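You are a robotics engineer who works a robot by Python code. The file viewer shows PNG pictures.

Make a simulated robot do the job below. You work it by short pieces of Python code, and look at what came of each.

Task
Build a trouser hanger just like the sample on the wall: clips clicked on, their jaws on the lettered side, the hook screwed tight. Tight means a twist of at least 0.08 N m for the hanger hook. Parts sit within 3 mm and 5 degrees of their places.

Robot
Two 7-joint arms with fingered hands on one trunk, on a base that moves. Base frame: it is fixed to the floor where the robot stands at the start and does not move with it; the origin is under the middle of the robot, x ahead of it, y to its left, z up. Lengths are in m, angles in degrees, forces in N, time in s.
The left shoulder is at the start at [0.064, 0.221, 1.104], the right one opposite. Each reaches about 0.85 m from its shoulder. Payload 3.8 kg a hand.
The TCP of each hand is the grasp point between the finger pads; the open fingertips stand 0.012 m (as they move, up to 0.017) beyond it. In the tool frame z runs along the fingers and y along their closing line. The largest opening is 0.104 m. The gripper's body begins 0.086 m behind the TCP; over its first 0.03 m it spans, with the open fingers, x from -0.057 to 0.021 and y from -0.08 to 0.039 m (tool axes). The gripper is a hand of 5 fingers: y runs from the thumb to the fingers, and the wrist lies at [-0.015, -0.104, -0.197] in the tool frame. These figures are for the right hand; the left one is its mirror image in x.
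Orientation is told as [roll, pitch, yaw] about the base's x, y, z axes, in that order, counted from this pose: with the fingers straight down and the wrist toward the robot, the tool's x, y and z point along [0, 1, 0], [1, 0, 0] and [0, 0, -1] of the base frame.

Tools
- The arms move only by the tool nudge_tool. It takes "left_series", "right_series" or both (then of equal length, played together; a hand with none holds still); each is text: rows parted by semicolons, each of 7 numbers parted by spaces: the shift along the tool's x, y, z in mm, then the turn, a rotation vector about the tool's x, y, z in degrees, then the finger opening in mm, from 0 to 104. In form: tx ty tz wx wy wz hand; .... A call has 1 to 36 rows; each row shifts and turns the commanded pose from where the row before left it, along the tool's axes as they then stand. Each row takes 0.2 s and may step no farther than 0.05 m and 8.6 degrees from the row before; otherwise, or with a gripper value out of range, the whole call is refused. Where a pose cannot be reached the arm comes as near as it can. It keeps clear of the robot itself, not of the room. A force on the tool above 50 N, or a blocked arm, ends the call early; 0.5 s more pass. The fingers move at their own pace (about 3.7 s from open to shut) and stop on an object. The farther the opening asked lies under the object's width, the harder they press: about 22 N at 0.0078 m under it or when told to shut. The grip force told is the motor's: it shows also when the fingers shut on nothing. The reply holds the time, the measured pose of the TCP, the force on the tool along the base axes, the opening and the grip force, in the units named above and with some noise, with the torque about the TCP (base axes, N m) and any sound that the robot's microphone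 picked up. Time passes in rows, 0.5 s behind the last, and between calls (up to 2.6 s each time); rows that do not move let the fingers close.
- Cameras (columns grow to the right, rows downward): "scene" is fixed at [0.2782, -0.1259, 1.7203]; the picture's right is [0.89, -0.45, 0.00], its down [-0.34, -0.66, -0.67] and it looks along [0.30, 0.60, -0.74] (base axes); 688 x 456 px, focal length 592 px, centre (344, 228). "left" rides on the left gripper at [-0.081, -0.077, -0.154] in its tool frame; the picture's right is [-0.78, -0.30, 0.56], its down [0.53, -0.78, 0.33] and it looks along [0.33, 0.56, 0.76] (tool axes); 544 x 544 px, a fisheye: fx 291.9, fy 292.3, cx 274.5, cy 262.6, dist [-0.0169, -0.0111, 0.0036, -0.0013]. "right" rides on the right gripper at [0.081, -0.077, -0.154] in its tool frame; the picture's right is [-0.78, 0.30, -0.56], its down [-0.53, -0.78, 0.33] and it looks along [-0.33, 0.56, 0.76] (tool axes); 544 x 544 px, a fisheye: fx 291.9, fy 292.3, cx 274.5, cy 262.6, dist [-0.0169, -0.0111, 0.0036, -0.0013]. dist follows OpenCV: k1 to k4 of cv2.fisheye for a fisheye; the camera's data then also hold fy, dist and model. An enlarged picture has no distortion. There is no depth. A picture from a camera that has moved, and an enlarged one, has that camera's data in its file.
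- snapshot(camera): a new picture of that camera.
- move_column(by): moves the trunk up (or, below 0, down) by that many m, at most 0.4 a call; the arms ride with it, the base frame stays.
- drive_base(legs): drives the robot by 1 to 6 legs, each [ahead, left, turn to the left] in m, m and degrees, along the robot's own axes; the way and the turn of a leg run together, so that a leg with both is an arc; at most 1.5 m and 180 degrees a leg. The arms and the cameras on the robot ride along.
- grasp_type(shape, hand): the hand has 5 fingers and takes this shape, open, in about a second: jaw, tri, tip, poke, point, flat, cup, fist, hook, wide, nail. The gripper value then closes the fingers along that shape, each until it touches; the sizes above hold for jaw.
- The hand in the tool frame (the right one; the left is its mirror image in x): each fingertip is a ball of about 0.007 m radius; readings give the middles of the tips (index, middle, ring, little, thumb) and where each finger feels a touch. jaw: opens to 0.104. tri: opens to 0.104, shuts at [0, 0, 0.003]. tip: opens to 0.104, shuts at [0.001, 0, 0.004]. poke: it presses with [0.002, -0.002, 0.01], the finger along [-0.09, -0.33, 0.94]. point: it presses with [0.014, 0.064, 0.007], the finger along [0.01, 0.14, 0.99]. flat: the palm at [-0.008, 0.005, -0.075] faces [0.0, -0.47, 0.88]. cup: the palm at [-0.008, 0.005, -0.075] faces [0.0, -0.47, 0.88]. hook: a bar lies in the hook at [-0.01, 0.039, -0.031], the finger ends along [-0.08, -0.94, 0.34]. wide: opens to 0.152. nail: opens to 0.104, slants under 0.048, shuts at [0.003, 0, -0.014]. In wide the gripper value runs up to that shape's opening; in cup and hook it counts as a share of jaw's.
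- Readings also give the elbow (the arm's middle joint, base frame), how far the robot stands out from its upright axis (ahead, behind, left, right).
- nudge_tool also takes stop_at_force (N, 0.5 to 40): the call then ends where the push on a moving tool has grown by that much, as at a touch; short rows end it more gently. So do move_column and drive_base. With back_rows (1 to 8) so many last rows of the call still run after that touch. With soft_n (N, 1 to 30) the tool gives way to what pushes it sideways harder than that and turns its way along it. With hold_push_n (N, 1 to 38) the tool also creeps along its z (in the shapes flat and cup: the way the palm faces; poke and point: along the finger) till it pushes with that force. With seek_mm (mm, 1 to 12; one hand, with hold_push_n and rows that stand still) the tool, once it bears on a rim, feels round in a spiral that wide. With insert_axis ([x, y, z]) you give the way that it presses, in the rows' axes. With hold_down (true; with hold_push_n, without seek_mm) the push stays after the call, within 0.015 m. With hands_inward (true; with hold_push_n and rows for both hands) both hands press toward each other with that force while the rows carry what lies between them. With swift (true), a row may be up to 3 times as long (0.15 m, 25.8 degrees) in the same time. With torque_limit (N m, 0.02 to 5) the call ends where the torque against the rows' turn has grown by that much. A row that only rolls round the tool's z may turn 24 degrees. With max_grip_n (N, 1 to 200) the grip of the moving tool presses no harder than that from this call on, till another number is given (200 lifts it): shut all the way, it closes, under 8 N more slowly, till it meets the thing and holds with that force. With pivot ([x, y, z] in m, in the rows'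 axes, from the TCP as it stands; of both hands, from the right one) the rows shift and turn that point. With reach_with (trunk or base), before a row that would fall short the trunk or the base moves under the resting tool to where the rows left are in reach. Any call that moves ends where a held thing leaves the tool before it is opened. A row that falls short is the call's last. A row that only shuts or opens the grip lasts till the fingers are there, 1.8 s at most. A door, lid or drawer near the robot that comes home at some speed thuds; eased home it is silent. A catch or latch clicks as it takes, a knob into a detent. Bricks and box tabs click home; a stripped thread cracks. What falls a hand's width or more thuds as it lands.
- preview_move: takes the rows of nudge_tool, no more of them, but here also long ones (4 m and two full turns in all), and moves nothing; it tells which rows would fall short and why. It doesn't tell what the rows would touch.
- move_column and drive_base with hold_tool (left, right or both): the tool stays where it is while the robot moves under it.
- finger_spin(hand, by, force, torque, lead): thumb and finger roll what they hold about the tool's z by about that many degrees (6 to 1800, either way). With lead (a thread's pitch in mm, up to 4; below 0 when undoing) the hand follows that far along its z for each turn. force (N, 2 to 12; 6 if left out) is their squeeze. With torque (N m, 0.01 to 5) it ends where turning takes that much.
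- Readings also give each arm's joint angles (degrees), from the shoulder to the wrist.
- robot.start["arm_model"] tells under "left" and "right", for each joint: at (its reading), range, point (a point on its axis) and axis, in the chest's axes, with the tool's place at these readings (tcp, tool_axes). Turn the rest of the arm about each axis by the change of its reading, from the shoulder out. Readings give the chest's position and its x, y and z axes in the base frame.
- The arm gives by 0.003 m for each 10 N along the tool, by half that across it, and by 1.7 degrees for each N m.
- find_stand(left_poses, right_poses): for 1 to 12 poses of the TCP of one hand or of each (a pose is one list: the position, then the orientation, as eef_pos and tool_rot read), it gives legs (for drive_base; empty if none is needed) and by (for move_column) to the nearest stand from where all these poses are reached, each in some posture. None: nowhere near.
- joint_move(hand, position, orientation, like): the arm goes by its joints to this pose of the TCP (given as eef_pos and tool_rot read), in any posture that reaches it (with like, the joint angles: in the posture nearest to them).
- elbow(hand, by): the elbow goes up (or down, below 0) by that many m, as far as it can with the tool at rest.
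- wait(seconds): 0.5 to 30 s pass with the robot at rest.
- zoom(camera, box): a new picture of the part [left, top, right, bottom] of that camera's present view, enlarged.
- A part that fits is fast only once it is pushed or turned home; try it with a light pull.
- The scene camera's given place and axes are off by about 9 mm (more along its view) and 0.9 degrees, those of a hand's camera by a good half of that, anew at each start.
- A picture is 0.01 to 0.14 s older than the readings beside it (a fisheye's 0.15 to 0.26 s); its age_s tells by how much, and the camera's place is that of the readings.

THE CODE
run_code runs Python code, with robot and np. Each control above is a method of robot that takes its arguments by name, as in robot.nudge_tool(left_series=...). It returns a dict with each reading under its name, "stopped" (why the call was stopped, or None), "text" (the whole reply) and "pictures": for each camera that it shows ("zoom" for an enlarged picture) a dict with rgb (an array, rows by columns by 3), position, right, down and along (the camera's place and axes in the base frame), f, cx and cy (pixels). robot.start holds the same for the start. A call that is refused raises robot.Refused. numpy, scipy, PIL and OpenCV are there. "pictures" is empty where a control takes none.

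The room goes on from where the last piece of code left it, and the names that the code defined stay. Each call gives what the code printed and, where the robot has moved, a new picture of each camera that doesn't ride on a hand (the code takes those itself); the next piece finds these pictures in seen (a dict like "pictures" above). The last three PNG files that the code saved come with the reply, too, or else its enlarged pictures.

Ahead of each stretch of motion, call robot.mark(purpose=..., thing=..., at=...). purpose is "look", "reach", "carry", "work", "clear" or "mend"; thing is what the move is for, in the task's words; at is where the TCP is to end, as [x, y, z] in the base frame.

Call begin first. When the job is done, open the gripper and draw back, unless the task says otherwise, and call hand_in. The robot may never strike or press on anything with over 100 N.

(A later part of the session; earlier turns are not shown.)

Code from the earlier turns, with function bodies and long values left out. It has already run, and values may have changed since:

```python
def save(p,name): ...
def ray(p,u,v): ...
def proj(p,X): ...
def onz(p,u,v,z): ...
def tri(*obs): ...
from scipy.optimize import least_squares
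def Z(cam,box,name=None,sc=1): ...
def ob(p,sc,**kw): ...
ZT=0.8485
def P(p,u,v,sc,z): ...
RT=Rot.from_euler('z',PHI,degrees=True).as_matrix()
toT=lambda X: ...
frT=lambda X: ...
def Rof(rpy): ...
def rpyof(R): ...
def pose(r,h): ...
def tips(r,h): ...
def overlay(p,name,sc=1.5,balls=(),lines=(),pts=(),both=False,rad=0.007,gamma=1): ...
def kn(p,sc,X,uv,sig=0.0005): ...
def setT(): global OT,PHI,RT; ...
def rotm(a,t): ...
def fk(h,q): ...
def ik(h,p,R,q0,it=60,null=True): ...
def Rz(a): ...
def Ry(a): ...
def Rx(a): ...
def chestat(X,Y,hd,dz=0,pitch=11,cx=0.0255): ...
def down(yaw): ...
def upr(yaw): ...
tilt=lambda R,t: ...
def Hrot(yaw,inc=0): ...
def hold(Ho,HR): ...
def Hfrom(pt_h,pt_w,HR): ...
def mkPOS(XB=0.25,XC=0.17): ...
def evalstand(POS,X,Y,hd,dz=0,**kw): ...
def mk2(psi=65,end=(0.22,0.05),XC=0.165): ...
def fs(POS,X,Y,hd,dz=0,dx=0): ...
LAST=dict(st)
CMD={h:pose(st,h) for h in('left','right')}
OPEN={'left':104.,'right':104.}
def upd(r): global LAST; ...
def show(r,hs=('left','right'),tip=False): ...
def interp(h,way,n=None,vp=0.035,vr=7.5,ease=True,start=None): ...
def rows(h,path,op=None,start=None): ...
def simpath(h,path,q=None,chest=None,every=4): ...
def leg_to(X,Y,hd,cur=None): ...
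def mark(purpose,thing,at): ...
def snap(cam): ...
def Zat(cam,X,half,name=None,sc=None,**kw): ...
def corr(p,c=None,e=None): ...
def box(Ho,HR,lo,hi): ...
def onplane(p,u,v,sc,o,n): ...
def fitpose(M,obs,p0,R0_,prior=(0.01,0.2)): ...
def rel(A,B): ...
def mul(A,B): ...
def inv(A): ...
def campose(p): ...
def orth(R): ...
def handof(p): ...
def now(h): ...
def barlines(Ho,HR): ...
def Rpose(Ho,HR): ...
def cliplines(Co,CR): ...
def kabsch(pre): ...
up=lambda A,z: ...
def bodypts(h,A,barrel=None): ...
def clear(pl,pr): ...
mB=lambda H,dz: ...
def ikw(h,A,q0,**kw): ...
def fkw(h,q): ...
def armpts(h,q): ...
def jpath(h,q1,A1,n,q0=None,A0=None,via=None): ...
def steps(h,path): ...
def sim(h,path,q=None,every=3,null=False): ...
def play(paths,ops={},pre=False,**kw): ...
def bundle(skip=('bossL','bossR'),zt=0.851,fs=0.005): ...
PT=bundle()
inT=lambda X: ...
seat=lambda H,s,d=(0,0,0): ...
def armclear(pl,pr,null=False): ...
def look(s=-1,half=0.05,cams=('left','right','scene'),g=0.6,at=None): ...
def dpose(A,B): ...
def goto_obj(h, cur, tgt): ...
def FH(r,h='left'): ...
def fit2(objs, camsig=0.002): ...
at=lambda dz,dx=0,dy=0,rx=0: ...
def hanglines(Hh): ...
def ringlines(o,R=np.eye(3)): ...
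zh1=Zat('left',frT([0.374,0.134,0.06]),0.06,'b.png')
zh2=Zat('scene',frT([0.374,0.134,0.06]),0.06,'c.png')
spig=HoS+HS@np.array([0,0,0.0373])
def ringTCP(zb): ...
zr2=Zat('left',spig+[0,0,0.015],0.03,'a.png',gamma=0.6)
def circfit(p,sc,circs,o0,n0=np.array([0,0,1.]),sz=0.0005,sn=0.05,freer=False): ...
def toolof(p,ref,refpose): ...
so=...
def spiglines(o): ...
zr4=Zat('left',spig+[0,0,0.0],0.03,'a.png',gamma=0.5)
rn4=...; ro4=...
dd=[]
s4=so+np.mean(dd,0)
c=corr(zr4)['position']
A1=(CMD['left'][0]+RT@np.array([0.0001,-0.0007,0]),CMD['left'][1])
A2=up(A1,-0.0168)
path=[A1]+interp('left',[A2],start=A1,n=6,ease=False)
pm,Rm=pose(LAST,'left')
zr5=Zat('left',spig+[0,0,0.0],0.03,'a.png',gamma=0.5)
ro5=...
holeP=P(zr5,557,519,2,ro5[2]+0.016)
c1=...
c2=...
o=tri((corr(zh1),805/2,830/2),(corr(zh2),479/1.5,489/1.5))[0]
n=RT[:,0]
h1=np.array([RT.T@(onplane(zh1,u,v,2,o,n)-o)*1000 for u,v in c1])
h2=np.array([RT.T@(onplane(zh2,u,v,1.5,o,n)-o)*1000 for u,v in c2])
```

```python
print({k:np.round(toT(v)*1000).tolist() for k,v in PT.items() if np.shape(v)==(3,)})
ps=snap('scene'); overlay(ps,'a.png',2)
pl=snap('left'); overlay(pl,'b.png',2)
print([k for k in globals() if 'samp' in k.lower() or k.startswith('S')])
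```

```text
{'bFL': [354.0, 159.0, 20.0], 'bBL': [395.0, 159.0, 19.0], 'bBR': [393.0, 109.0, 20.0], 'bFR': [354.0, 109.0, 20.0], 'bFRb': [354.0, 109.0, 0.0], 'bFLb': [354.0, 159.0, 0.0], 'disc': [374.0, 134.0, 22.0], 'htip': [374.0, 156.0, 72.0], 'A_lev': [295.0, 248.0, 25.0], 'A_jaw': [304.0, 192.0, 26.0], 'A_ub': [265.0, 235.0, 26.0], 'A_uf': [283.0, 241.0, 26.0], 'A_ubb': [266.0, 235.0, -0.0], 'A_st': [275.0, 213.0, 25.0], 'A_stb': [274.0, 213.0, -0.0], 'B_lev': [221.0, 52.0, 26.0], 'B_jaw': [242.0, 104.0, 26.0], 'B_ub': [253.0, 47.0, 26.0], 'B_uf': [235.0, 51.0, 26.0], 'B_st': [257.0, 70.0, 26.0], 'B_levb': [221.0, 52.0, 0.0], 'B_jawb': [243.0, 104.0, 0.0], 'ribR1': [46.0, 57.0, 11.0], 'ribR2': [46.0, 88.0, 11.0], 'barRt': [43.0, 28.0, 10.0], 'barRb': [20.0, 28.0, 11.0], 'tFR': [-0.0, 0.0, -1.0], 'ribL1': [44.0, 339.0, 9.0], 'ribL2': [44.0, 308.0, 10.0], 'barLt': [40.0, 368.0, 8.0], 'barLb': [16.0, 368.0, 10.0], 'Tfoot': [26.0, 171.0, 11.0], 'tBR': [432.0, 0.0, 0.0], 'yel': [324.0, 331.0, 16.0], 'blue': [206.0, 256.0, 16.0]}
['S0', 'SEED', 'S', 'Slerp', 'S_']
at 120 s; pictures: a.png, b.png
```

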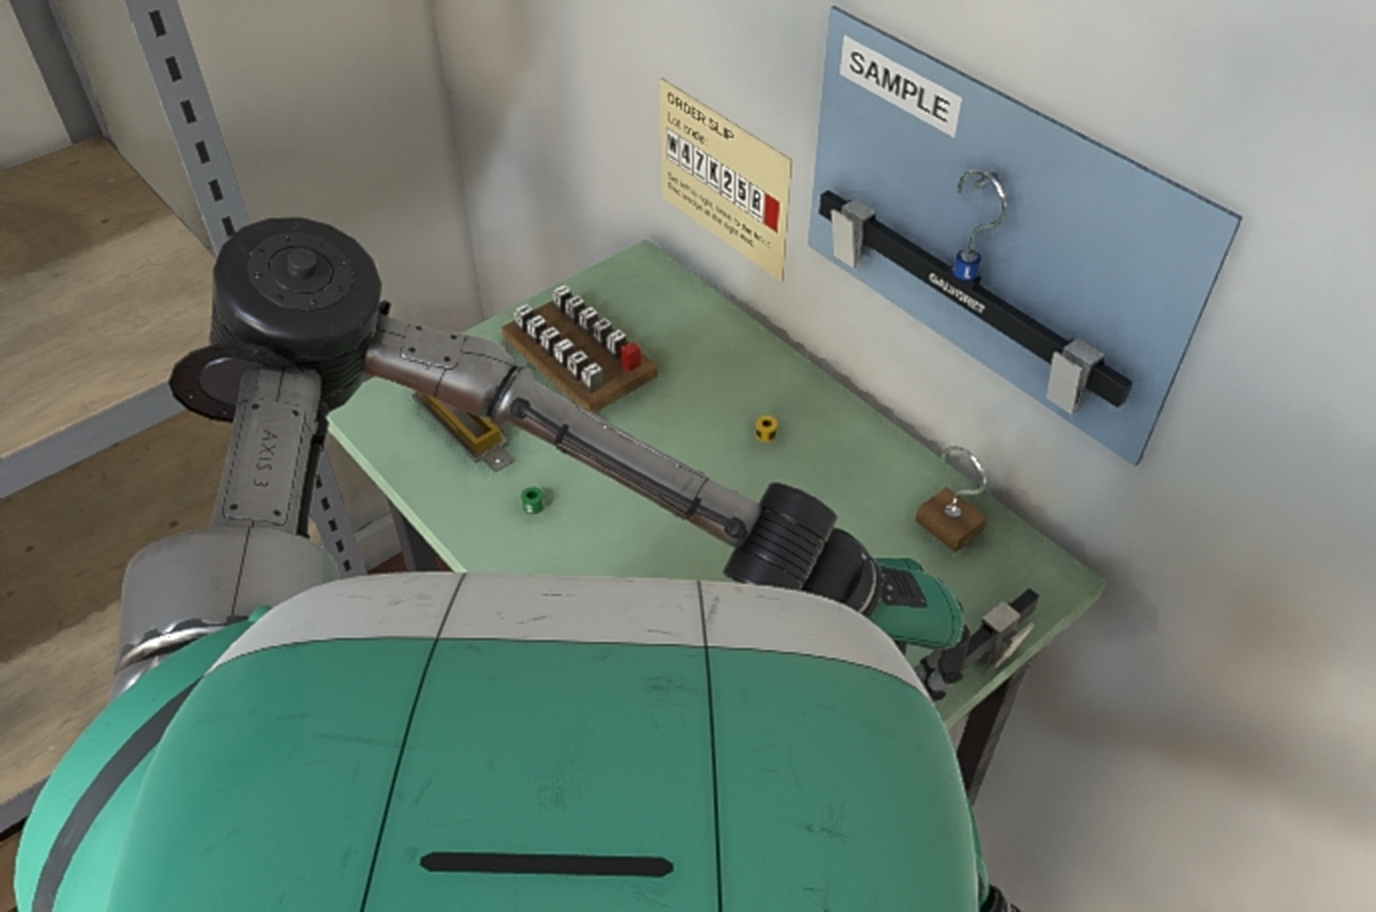

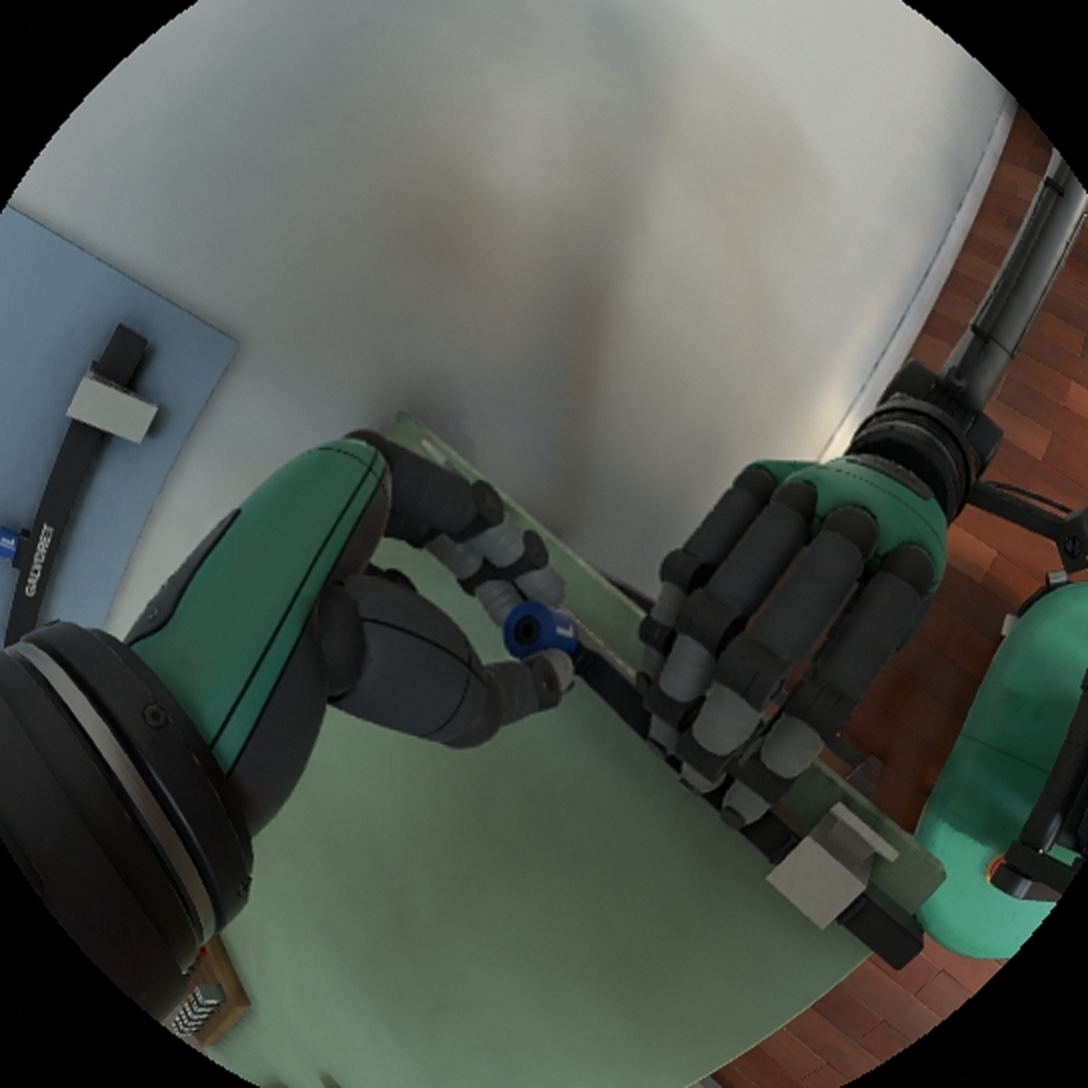

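```python
for nm,a,b in [('board BR',(1138,463),(239,344)),('clip jaw bot R',(1072,413),(158,409)),('jaw bot L',(1046,396),(140,443)),('lever top L',(1054,351),(67,413)),('lever top R',(1081,367),(84,376)),('ring',(967,266),(8,543)),('T',(984,310),(48,527))]:
    X,e=tri((corr(ps),a[0]/2,a[1]/2),(corr(pl),b[0]/2,b[1]/2)); print(nm,np.round(toT(X)*1000),e)
hk0=frT([0.3744,0.1344,0.0213])
G=(hk0+[0,0,0.0793+0.0035],down(0))
p1=interp('left',[up(CMD['left'],0.05),(frT([0.33,0.12,0.13]),down(-3)),up(G,0.02),G])
q=sim('left',p1)
S90=(frT([0.168,0.019,0.0745+0.083+0.025]),down(90))
p2=interp('left',[up(G,0.03),(frT([0.30,0.11,0.15]),down(15)),S90],start=G)
print(); q=sim('left',p2,q)
p3=[(S90[0]-[0,0,0.02],down(y)) for y in np.arange(90,-271,-10)]
print(); q=sim('left',p3,q)
print([ (j['range']) for j in robot.start['arm_model']['left']['joints']] if 'joints' in robot.start['arm_model']['left'] else robot.start['arm_model']['left'])
```

```text
board BR [449.  21. 129.] [np.float64(0.5), np.float64(0.5)]
clip jaw bot R [422.  77. 163.] [np.float64(0.4), np.float64(0.4)]
jaw bot L [421. 103. 163.] [np.float64(1.0), np.float64(1.0)]
lever top L [412. 103. 219.] [np.float64(1.4), np.float64(1.4)]
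lever top R [414.  78. 219.] [np.float64(1.0), np.float64(1.0)]
ring [432. 214. 228.] [np.float64(0.5), np.float64(0.5)]
T [426. 185. 202.] [np.float64(0.4), np.float64(0.4)]
0 [ 113.   47. -119.  123.   61.  -43.   54.] e 0.000 m 21 elbow [-0.1   0.33  0.39]
3 [ 118.   47. -117.  120.   68.  -47.   54.] e 0.000 m 24 elbow [-0.1   0.33  0.41]
6 [ 115.   40. -117.   96.   77.  -45.   46.] e 0.000 m 30 elbow [-0.07  0.31  0.41]
9 [ 108.   29. -115.   71.   84.  -44.   38.] e 0.000 m 32 elbow [-0.03  0.26  0.38]
10 [ 107.   29. -115.   71.   83.  -43.   38.] e 0.000 m 32 elbow [-0.03  0.26  0.38]

0 [ 107.   29. -115.   71.   84.  -44.   38.] e 0.000 m 32 elbow [-0.03  0.26  0.38]
3 [ 118.   34. -119.   92.   74.  -54.   66.] e 0.000 m 28 elbow [-0.06  0.28  0.43]
6 [ 124.   31. -120.  105.   72.  -73.   98.] e 0.000 m 27 elbow [-0.06  0.27  0.45]
9 [ 126.   24. -117.  107.   81.  -89.  122.] e 0.000 m 26 elbow [-0.04  0.24  0.47]
12 [ 125.   16. -114.  102.   93. -101.  143.] e 0.000 m 14 elbow [-0.03  0.2   0.47]
15 [ 123.   12. -113.   97.  100. -106.  153.] e 0.000 m 9 elbow [-0.02  0.18  0.47]

0 [ 122.   12. -114.   97.   98. -104.  154.] e 0.000 m 11 elbow [-0.01  0.18  0.46]
3 [ 125.   19. -115.  111.   85.  -94.  134.] e 0.000 m 21 elbow [-0.03  0.22  0.47]
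6 [ 127.   30. -116.  122.   72.  -79.  111.] e 0.000 m 22 elbow [-0.06  0.26  0.47]
9 [ 127.   41. -118.  126.   68.  -60.   81.] e 0.000 m 18 elbow [-0.1   0.31  0.45]
12 [ 126.   48. -119.  123.   82.  -43.   37.] e 0.000 m 21 elbow [-0.12  0.33  0.44]
15 [ 117.   49. -112.  112.  112.  -45.  -18.] e 0.000 m 32 elbow [-0.11  0.34  0.41]
18 [ 108.   44. -103.   99.  129.  -62.  -58.] e 0.000 m 35 elbow [-0.08  0.32  0.38]
21 [104.  34. -99.  84. 134. -83. -85.] e 0.000 m 30 elbow [-0.04  0.28  0.37]
24 [ 103.   23.  -98.   73.  132. -101. -110.] e 0.000 m 14 elbow [-0.01  0.24  0.37]
27 [ 103.   14.  -99.   69.  125. -114. -134.] e 0.000 m 1 elbow [0.01 0.2  0.37]
30 [ 109.   10. -107.   72.  119. -115. -161.] e 0.009 m 0 elbow [0.01 0.17 0.4 ]
33 [ 110.   11. -105.   83.  104. -115. -172.] e 0.050 m 0 elbow [0.01 0.18 0.41]
36 [ 112.   16. -103.   98.   89. -114. -172.] e 0.144 m 0 elbow [-0.    0.21  0.41]
{'at': [11.45, 65.22, 56.52, 126.35, 83.36, -115.17, 16.47], 'range': [[-66.0, 170.0], [-23.0, 147.0], [-147.0, 147.0], [2.0, 144.0], [-164.0, 164.0], [-115.0, 115.0], [-172.0, 172.0]], 'point': [[0.0397, 0.1519, 0.0002], [0.0397, 0.221, 0.0002], [0.047, 0.3005, -0.0357], [0.0755, 0.4964, -0.0945], [0.1122, 0.4973, 0.0082], [0.1712, 0.44, 0.2155], [0.2121, 0.44, 0.1787]], 'axis': [[0.0, -1.0, -0.0001], [0.9801, 0.0, 0.1987], [-0.0832, -0.908, 0.4106], [0.917, -0.2311, -0.3251], [-0.2649, 0.2566, -0.9295], [-0.1902, -0.9589, -0.2106], [-0.743, 0.0004, 0.6693]], 'slides': [False, False, False, False, False, False, False], 'tcp': [0.3113, 0.425, 0.0418], 'tool_axes': [[0.0004, 1.0, -0.0001], [0.9817, -0.0003, 0.1905], [0.1905, -0.0002, -0.9817]]}
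at 120 s; pictures: none, as the robot has not moved
```

```python
holeCMD=(CMD['left'][0].copy(),CMD['left'][1].copy())
A0=CMD['left']; A1=(frT([0.20,0.05,0.128]),down(-18))
mark('clear','blue size ring L',A1[0])
path=[A0]+interp('left',[up(A0,0.022),A1],n=6)
r=play({'left':path},{'left':27},tip=True)
r=upd(robot.grasp_type(shape='tip',hand='left')); OPEN['left']=104; show(r,('left',),True)
zr6=Zat('left',spig,0.035,'a.png',gamma=0.6)
```

```text
t 122.8 stopped: None
left T [200.2  50.1 128.4] rot [0.1, 0.0, -4.8] F [-0.3, 0.7, -0.2] M [0.0, 0.01, 0.01] gap 0.0245 g 0.0 q [ 118.   48. -118.  118.   70.  -46.   50.] err [0.2 0.2 0.4] [ 0.1 -0.   0.1]
  tips [[-8.7, 21.0, 4.2], [8.4, 19.9, 4.0], [25.3, -7.3, -55.9], [35.3, -8.5, -62.5], [0.1, -22.4, 2.8]]
{'right_touch': [[0.0062, 0.0126, 0.0027], [-0.0103, 0.0126, 0.0033], [-0.0271, 0.0112, 0.0003], None, [-0.0003, -0.011, 0.0017]], "left joints allow a turn about the tool's z of": [190.0, -140.0]}
t 123.7 stopped: None
left T [200.2  49.9 128.3] rot [0.1, 0.0, -4.8] F [-0.5, -0.5, 0.2] M [-0.02, 0.0, -0.02] gap 0.0984 g 0.1 q [ 118.   48. -118.  118.   70.  -46.   50.] err [ 0.2 -0.1  0.3] [ 0.1 -0.   0.1]
  tips [[-1.2, 57.6, 2.7], [9.1, -2.9, -44.4], [25.3, -7.3, -55.9], [35.3, -8.5, -62.5], [-0.3, -57.7, 2.1]]
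{'right_touch': [[0.0061, 0.0132, 0.0031], [-0.0103, 0.0121, 0.0029], [-0.0274, 0.0115, -0.0004], None, [0.0003, -0.0113, 0.0021]]}
at 124 s; pictures: scene, a.png
```

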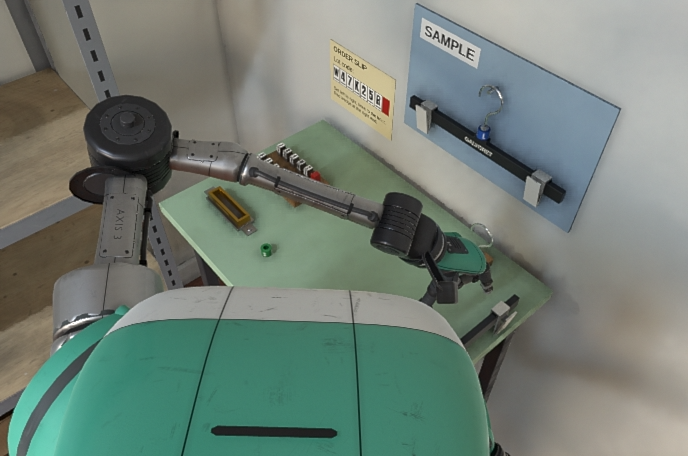

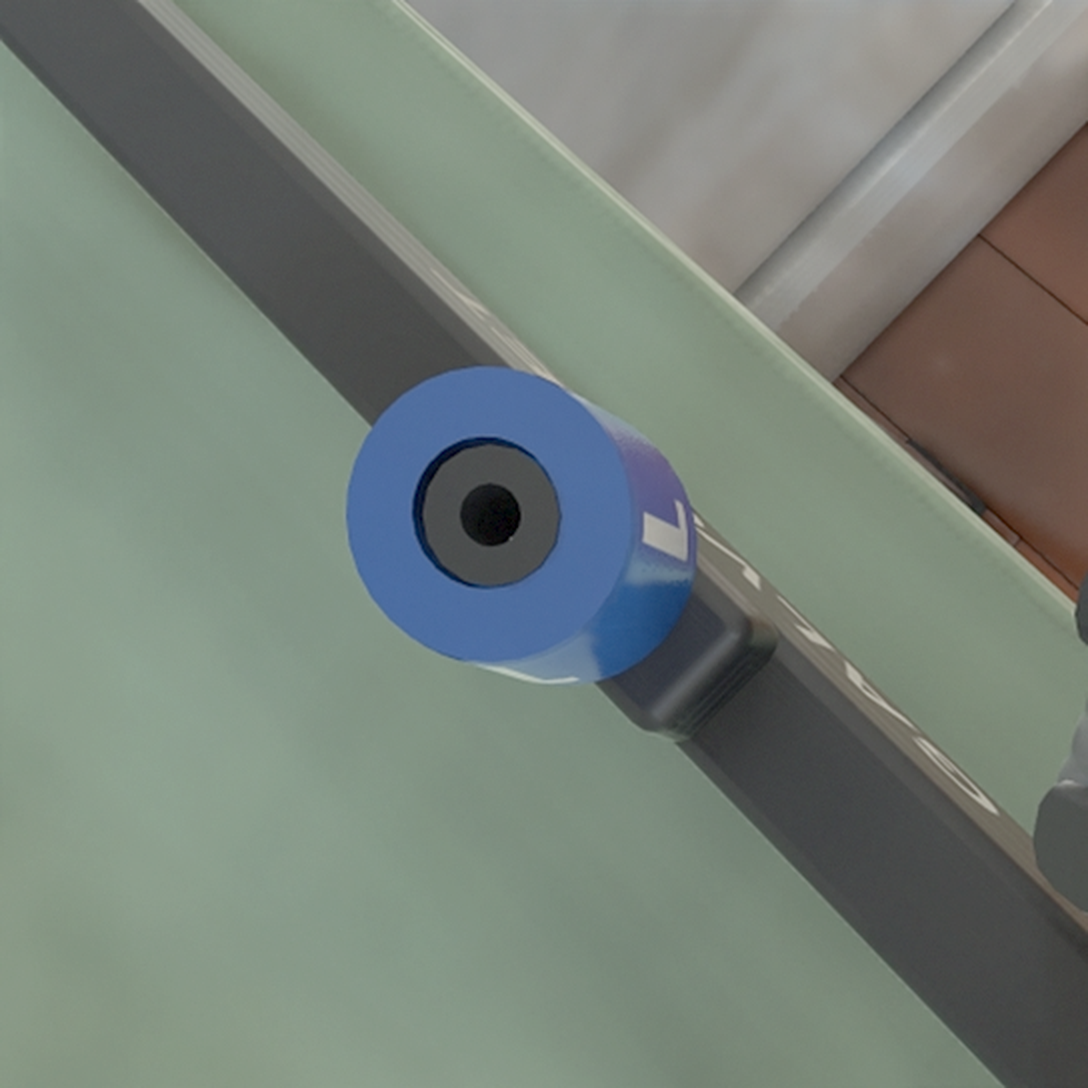

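```python
pin=np.array([-0.0007,0,0.0035])
G=(hk0+[0,0,0.0793]-down(0)@pin,down(0))
Gab=up(G,0.019)
mark('reach','hanger hook',G[0])
path=interp('left',[(frT([0.30,0.105,0.13]),down(-5)),Gab],n=15)
r=play({'left':path+[Gab]*2},{'left':20},tip=True)
def hooklines(o,R=None):
    R=RT if R is None else R
    c=[(0,0),(0,22),(-2.4,28.5),(-17,40.3)]+[(23.2*np.cos(t),56.1+23.2*np.sin(t)) for t in np.radians(np.linspace(215,-16,24))]
    return [[o+R@np.array([0,y,z])/1000 for y,z in c],[o+R@np.array([6.5*np.cos(t),6.5*np.sin(t),0])/1000 for t in np.linspace(0,6.29,24)]]
za=Zat('left',hk0+[0,0,0.06],0.06,'a.png',lines=hooklines(hk0),balls=list(tips(LAST,'left')[[0,4]]))
zb=Zat('scene',hk0+[0,0,0.08],0.07,'b.png',lines=hooklines(hk0),balls=list(tips(LAST,'left')[[0,4]]))
```

```text
t 127.3 stopped: None
left T [373.8 134.7 123.1] rot [0.1, 0.2, 13.1] F [-1.0, 1.1, -0.2] M [0.02, -0.02, 0.02] gap 0.0206 g 0.0 q [ 107.   30. -113.   72.   84.  -45.   37.] err [-0.5 -0.5  0. ] [0.1 0.2 0. ]
  tips [[0.3, 17.2, 3.8], [8.6, -4.4, -46.6], [23.9, -7.2, -54.9], [37.1, -8.6, -61.8], [-0.5, -18.1, 3.2]]
{'left_mean force': [0.02, 0.01, 0.46], 'right_mean force': [0.04, -0.39, 2.69], 'right_touch': [[0.0058, 0.0118, 0.0027], [-0.0108, 0.0131, 0.0026], [-0.027, 0.01, 0.0004], None, [0.0001, -0.0124, 0.0024]], "left joints allow a turn about the tool's z of": [60.0, -80.0]}
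at 127 s; pictures: scene, a.png, b.png
```

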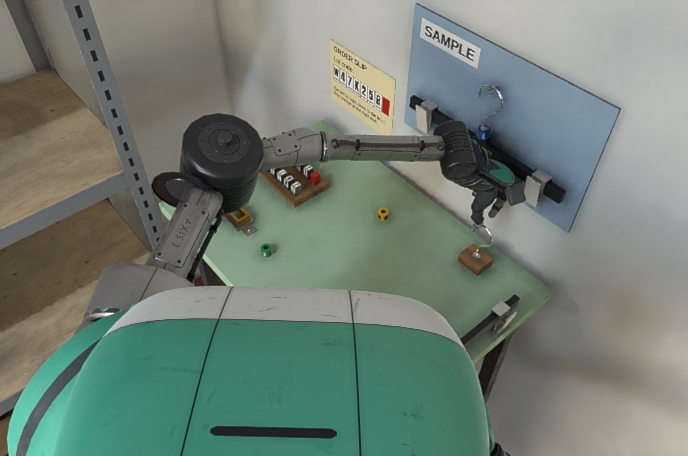

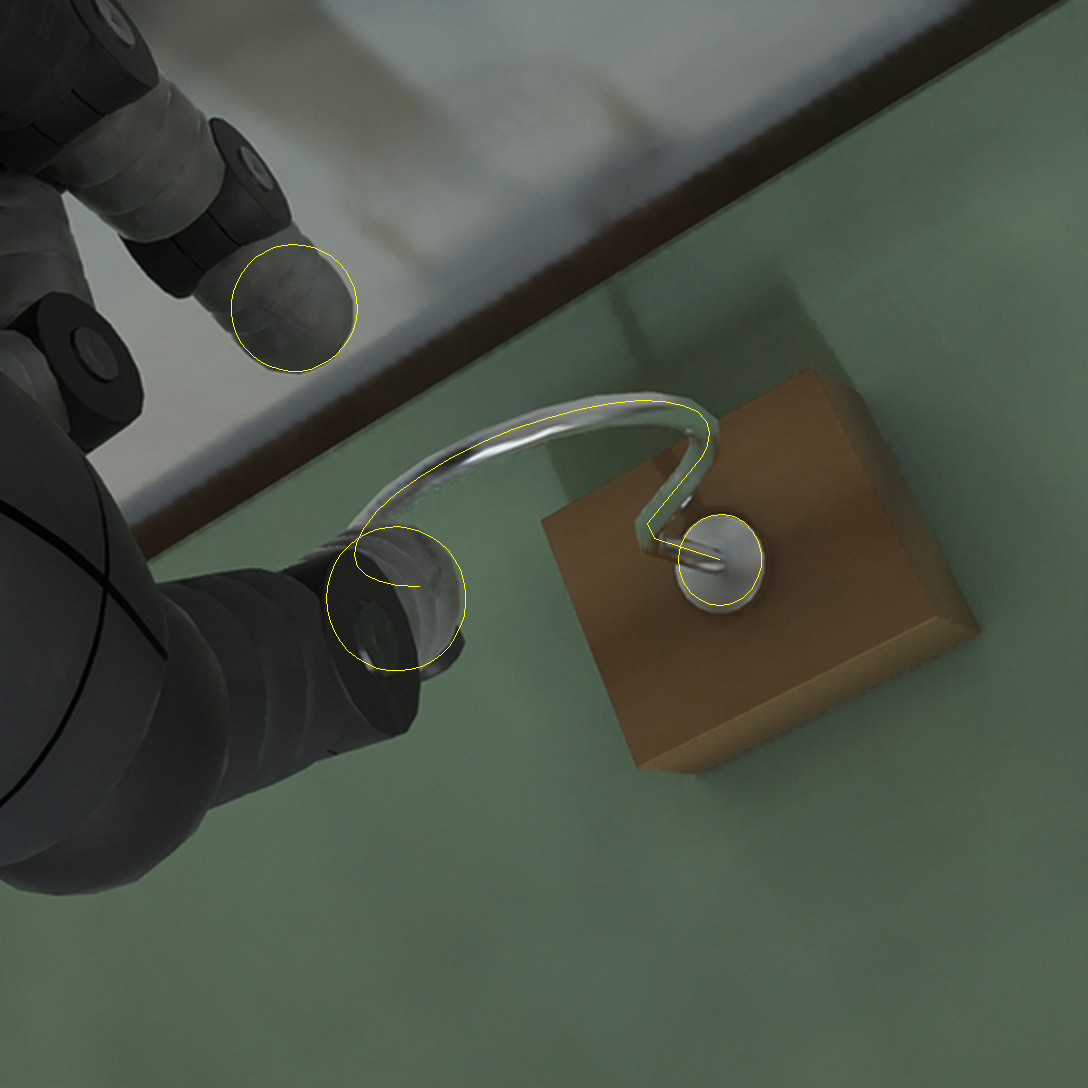

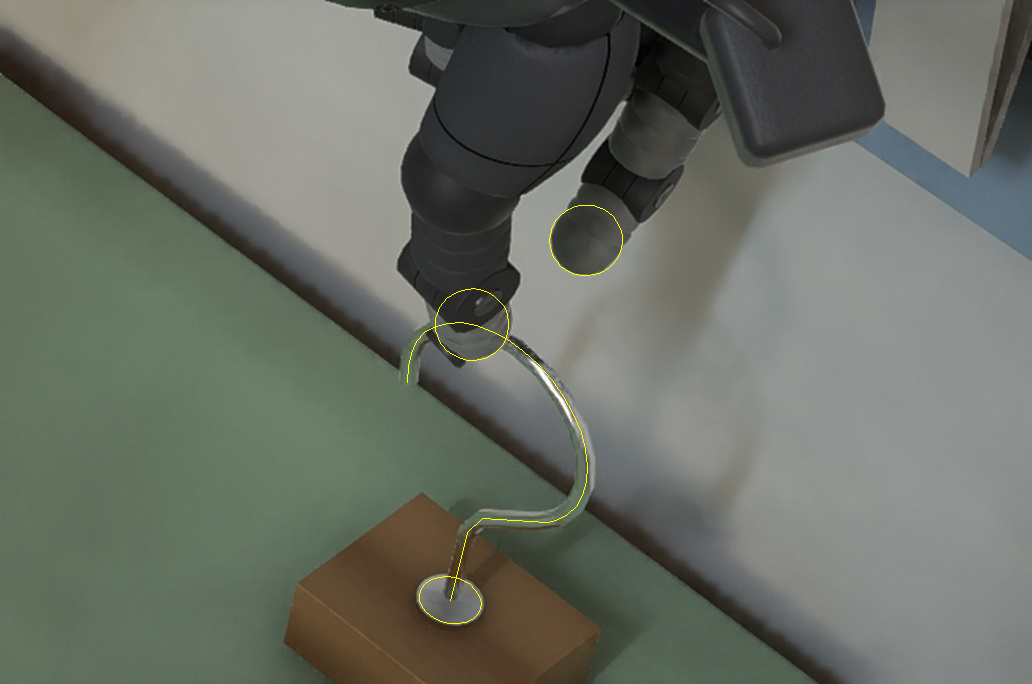

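```python
path=interp('left',[G],n=4)
r=play({'left':path+[G]*3},{'left':[20,18,15,12,0,0,0]},tip=True)
za=Zat('left',hk0+[0,0,0.06],0.06,'a.png',lines=hooklines(hk0),gamma=0.7)
zb=Zat('scene',hk0+[0,0,0.06],0.06,'b.png',lines=hooklines(hk0))
print(r['left_touch'])
```

```text
t 130.6 stopped: stopped in row 7 (left hand): the held thing left the tool; the commanded pose is now the measured one
left T [373.7 135.9 108.7] rot [0.0, -0.3, 13.2] F [0.6, 1.2, 2.2] M [0.0, 0.0, 0.01] gap 0.0019 g 4.8 q [ 106.   30. -113.   72.   82.  -44.   38.] err [-0.9  0.6  4.6] [ 0.1 -0.3  0.1]
  tips [[-1.9, 4.5, 2.6], [8.9, -4.9, -51.3], [24.7, -6.8, -59.3], [36.0, -7.9, -64.6], [0.4, -3.6, 1.7]]
{'left_mean force': [-0.27, -0.23, 5.47], 'left_touch': [None, None, None, None, [-0.001, -0.0001, 0.0057]], 'right_mean force': [0.45, -0.19, 2.43], 'right_touch': [[0.006, 0.0134, 0.003], [-0.0117, 0.0124, 0.0034], [-0.0271, 0.0107, 0.0003], None, [-0.0004, -0.0123, 0.0016]], "left joints allow a turn about the tool's z of": [60.0, -80.0], 'stopped in row 7 (left hand)': 'the held thing left the tool; the commanded pose is now the measured one'}
[None, None, None, None, [-0.001, -0.0001, 0.0057]]
at 131 s; pictures: scene, a.png, b.png
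```

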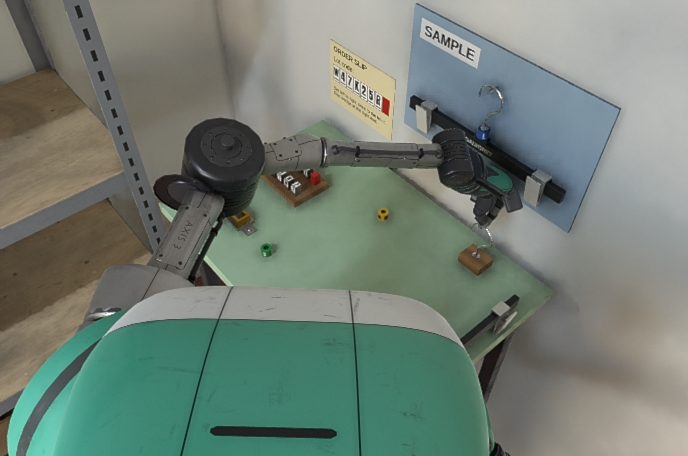

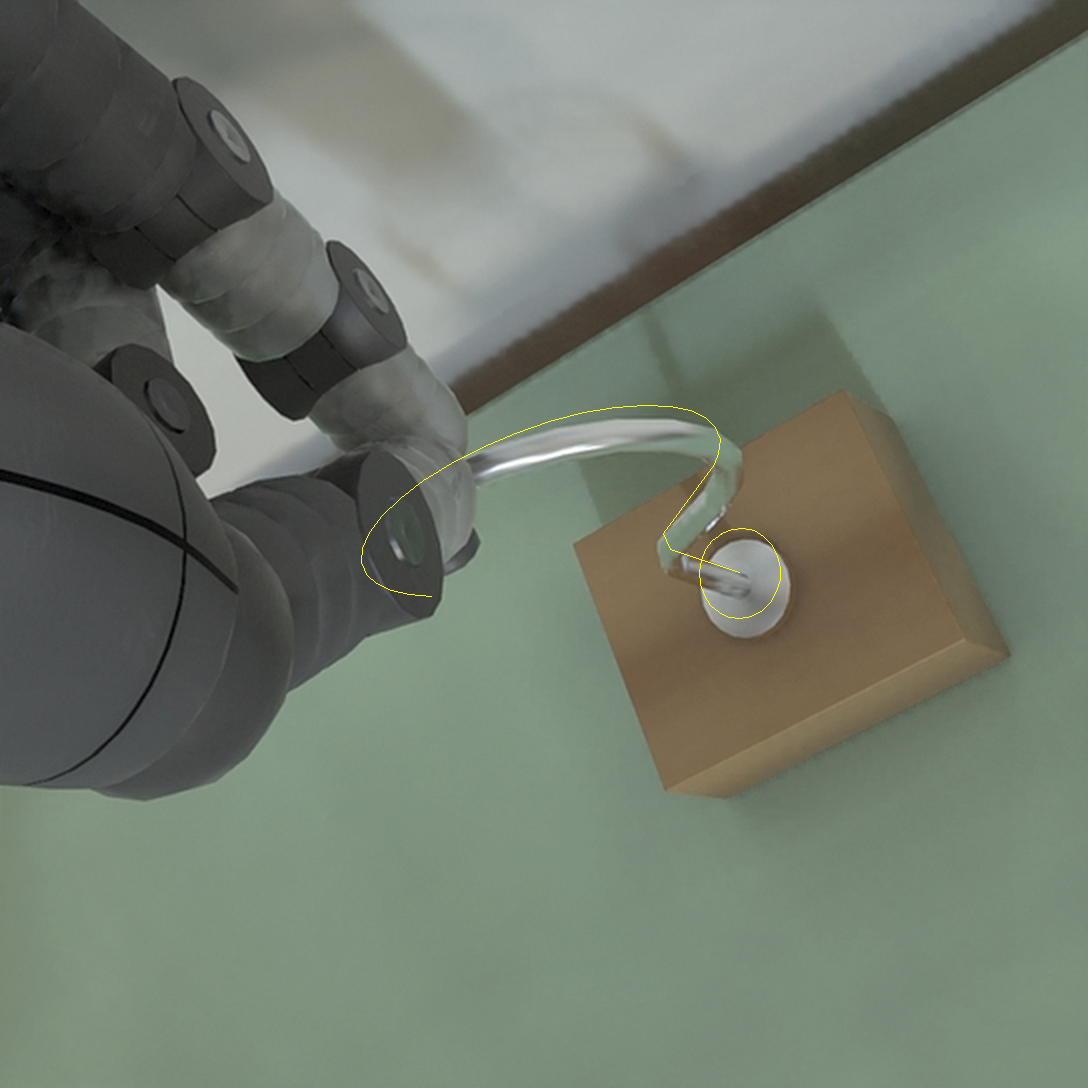

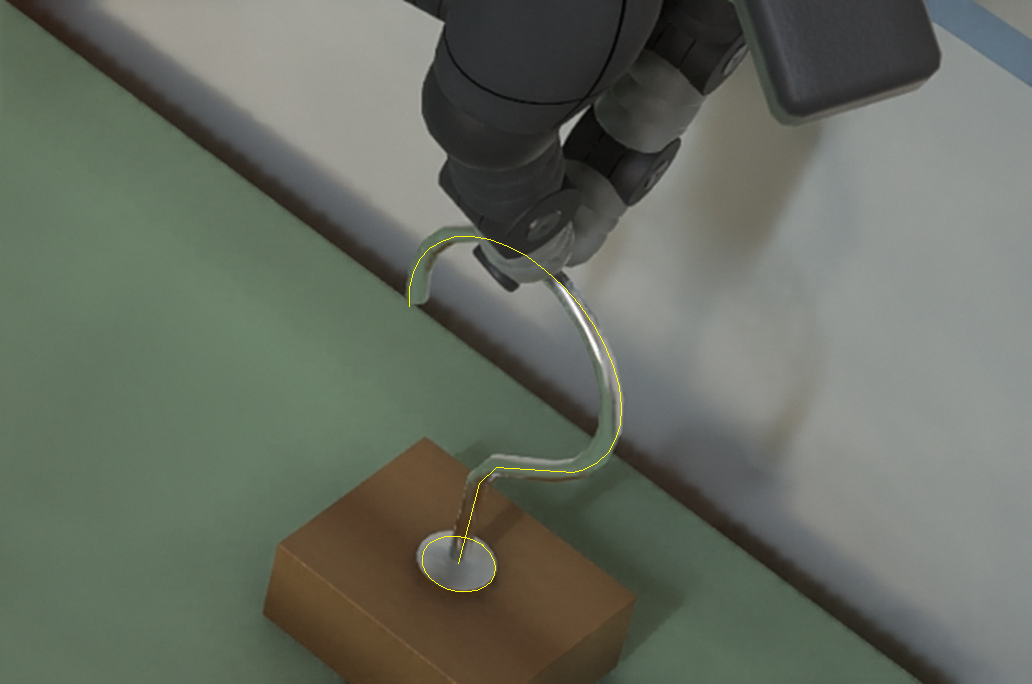

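```python
A0=CMD['left']
G=(frT([0.3740,0.1350,0.1032]),down(-2))
mark('mend','hanger hook',G[0])
r=play({'left':[A0]+interp('left',[G],n=2)+[G]},{'left':13},tip=True)
za0=Zat('left',hk0+[0,0,0.06],0.06,'c.png',lines=hooklines(hk0),gamma=0.7)
r=play({'left':[G]*4},{'left':0},tip=True,max_grip_n=5)
za=Zat('left',hk0+[0,0,0.06],0.06,'a.png',lines=hooklines(hk0),gamma=0.7)
zb=Zat('scene',hk0+[0,0,0.06],0.06,'b.png',lines=hooklines(hk0))
```

```text
t 132.3 stopped: None
left T [375.4 135.1 100.1] rot [-0.2, 0.2, 11.2] F [0.4, 0.5, 0.3] M [0.03, -0.01, 0.0] gap 0.0123 g 0.1 q [ 104.   29. -113.   70.   84.  -43.   34.] err [ 1.4  0.4 -3.1] [-0.2  0.2  0.1]
  tips [[-1.1, 12.7, 3.8], [9.4, -3.1, -47.3], [24.5, -6.9, -54.4], [36.7, -7.9, -62.1], [-0.2, -14.7, 2.6]]
{'right_touch': [[0.006, 0.0134, 0.003], [-0.0105, 0.0119, 0.0027], [-0.0266, 0.0109, -0.0004], None, [0.0001, -0.0113, 0.0031]], "left joints allow a turn about the tool's z of": [50.0, -80.0]}
t 134.2 stopped: None
left T [375.5 135.2 100.3] rot [-0.2, 0.1, 11.2] F [-0.2, 0.5, -0.6] M [-0.05, -0.04, 0.04] gap 0.0001 g 5.2 q [ 104.   29. -113.   70.   84.  -43.   34.] err [ 1.4  0.6 -2.9] [-0.2  0.1  0.1]
  tips [[-1.3, 5.0, 3.9], [8.6, -3.2, -56.1], [25.4, -5.9, -62.5], [36.2, -6.8, -69.7], [0.2, -6.7, 3.4]]
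{'left_mean force': [-0.28, -0.11, -0.1], 'left_touch': [[0.0003, 0.002, 0.0008], None, None, None, [-0.0016, -0.0012, -0.0007]], 'right_mean force': [-0.24, -0.27, 2.75], 'right_touch': [[0.0062, 0.013, 0.0028], [-0.0117, 0.0116, 0.0028], [-0.0277, 0.0108, 0.0002], None, [0.0003, -0.011, 0.0026]], "left joints allow a turn about the tool's z of": [50.0, -80.0]}
at 134 s; pictures: scene, c.png, a.png, b.png
```

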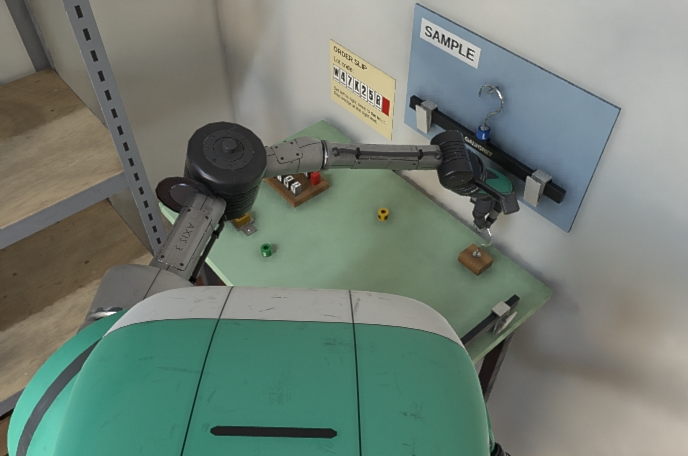

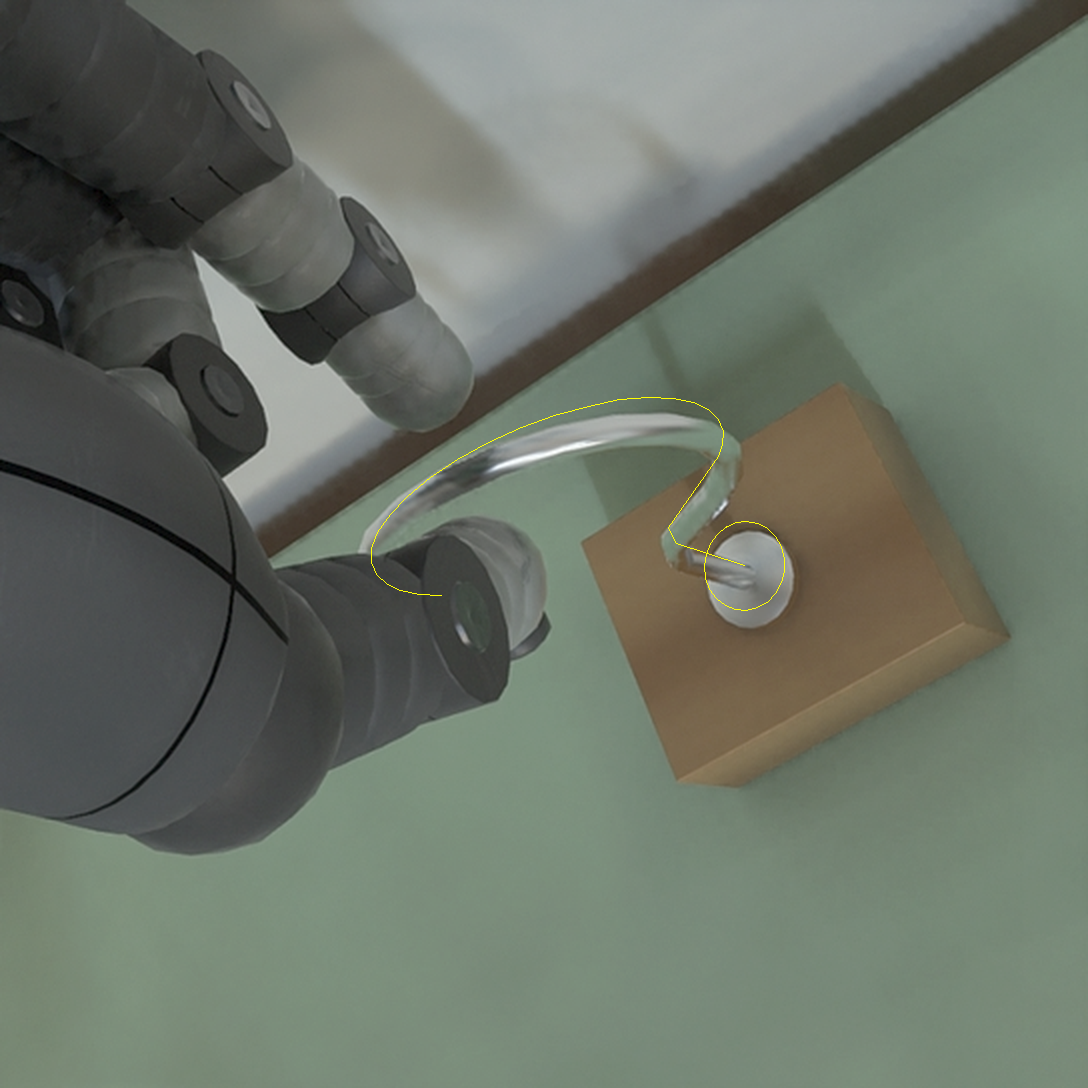

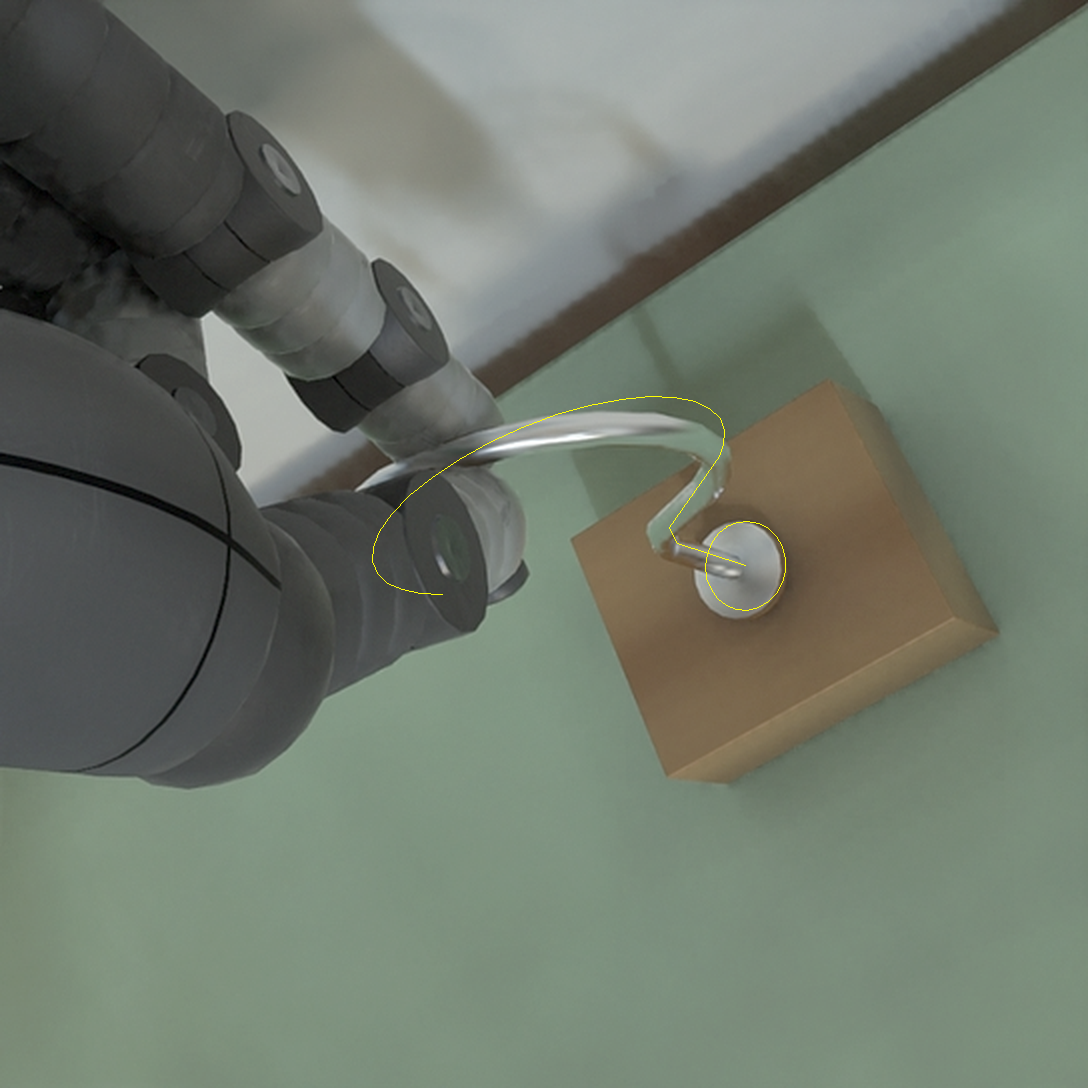

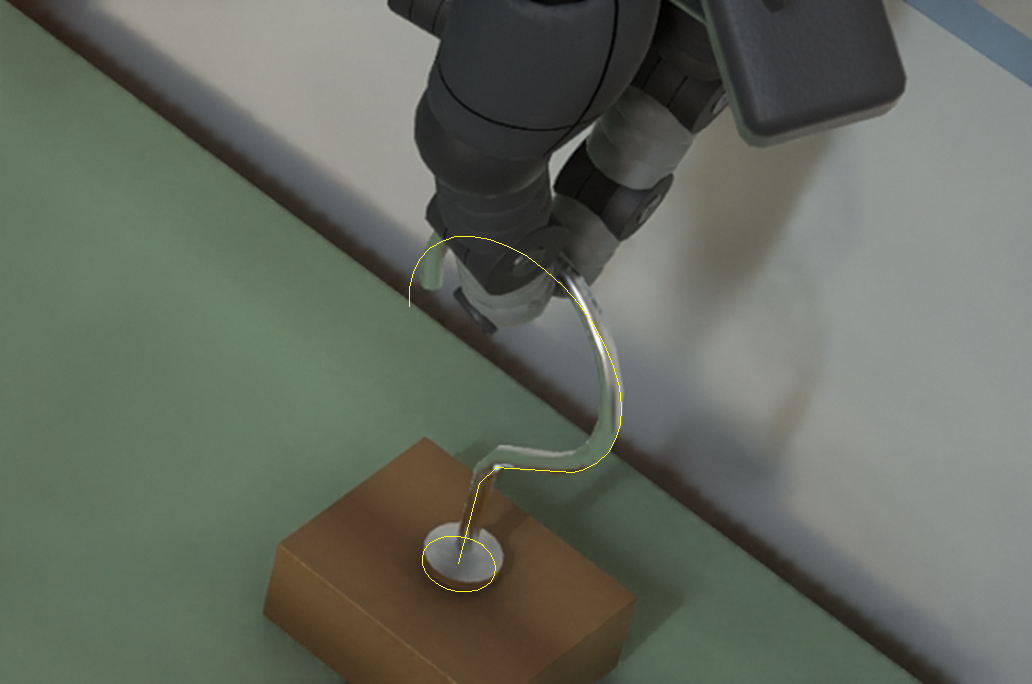

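```python
pm,Rm=pose(LAST,'left'); CMD['left']=(pm,G[1])
A0=CMD['left']
G=(frT([0.3745,0.1350,0.1036]),G[1])
mark('mend','hanger hook',G[0])
r=play({'left':[A0,G,G]},{'left':9},tip=True)
if abs(toT(pose(r,'left')[0])[2]-0.1034)<0.001:
    r=play({'left':[G]*4},{'left':0},tip=True,max_grip_n=5)
za=Zat('left',hk0+[0,0,0.06],0.06,'a.png',lines=hooklines(hk0),gamma=0.7)
zb=Zat('scene',hk0+[0,0,0.06],0.06,'b.png',lines=hooklines(hk0))
```

```text
t 136.1 stopped: None
left T [375.5 135.4 105. ] rot [-0.2, 0.1, 11.2] F [-1.2, 0.1, 0.2] M [0.05, 0.0, 0.0] gap 0.0083 g 0.1 q [ 105.   30. -112.   70.   84.  -44.   35.] err [0.9 0.7 1.4] [-0.2  0.1  0.1]
  tips [[-0.8, 10.8, 3.3], [7.8, -4.1, -49.6], [24.6, -7.3, -55.8], [36.9, -7.2, -63.3], [0.0, -13.7, 2.5]]
{'right_touch': [[0.0059, 0.0129, 0.0027], [-0.0107, 0.0123, 0.0034], [-0.027, 0.011, -0.0001], None, [0.0002, -0.0112, 0.0016]], "left joints allow a turn about the tool's z of": [60.0, -80.0]}
at 136 s; pictures: scene, a.png, b.png
```

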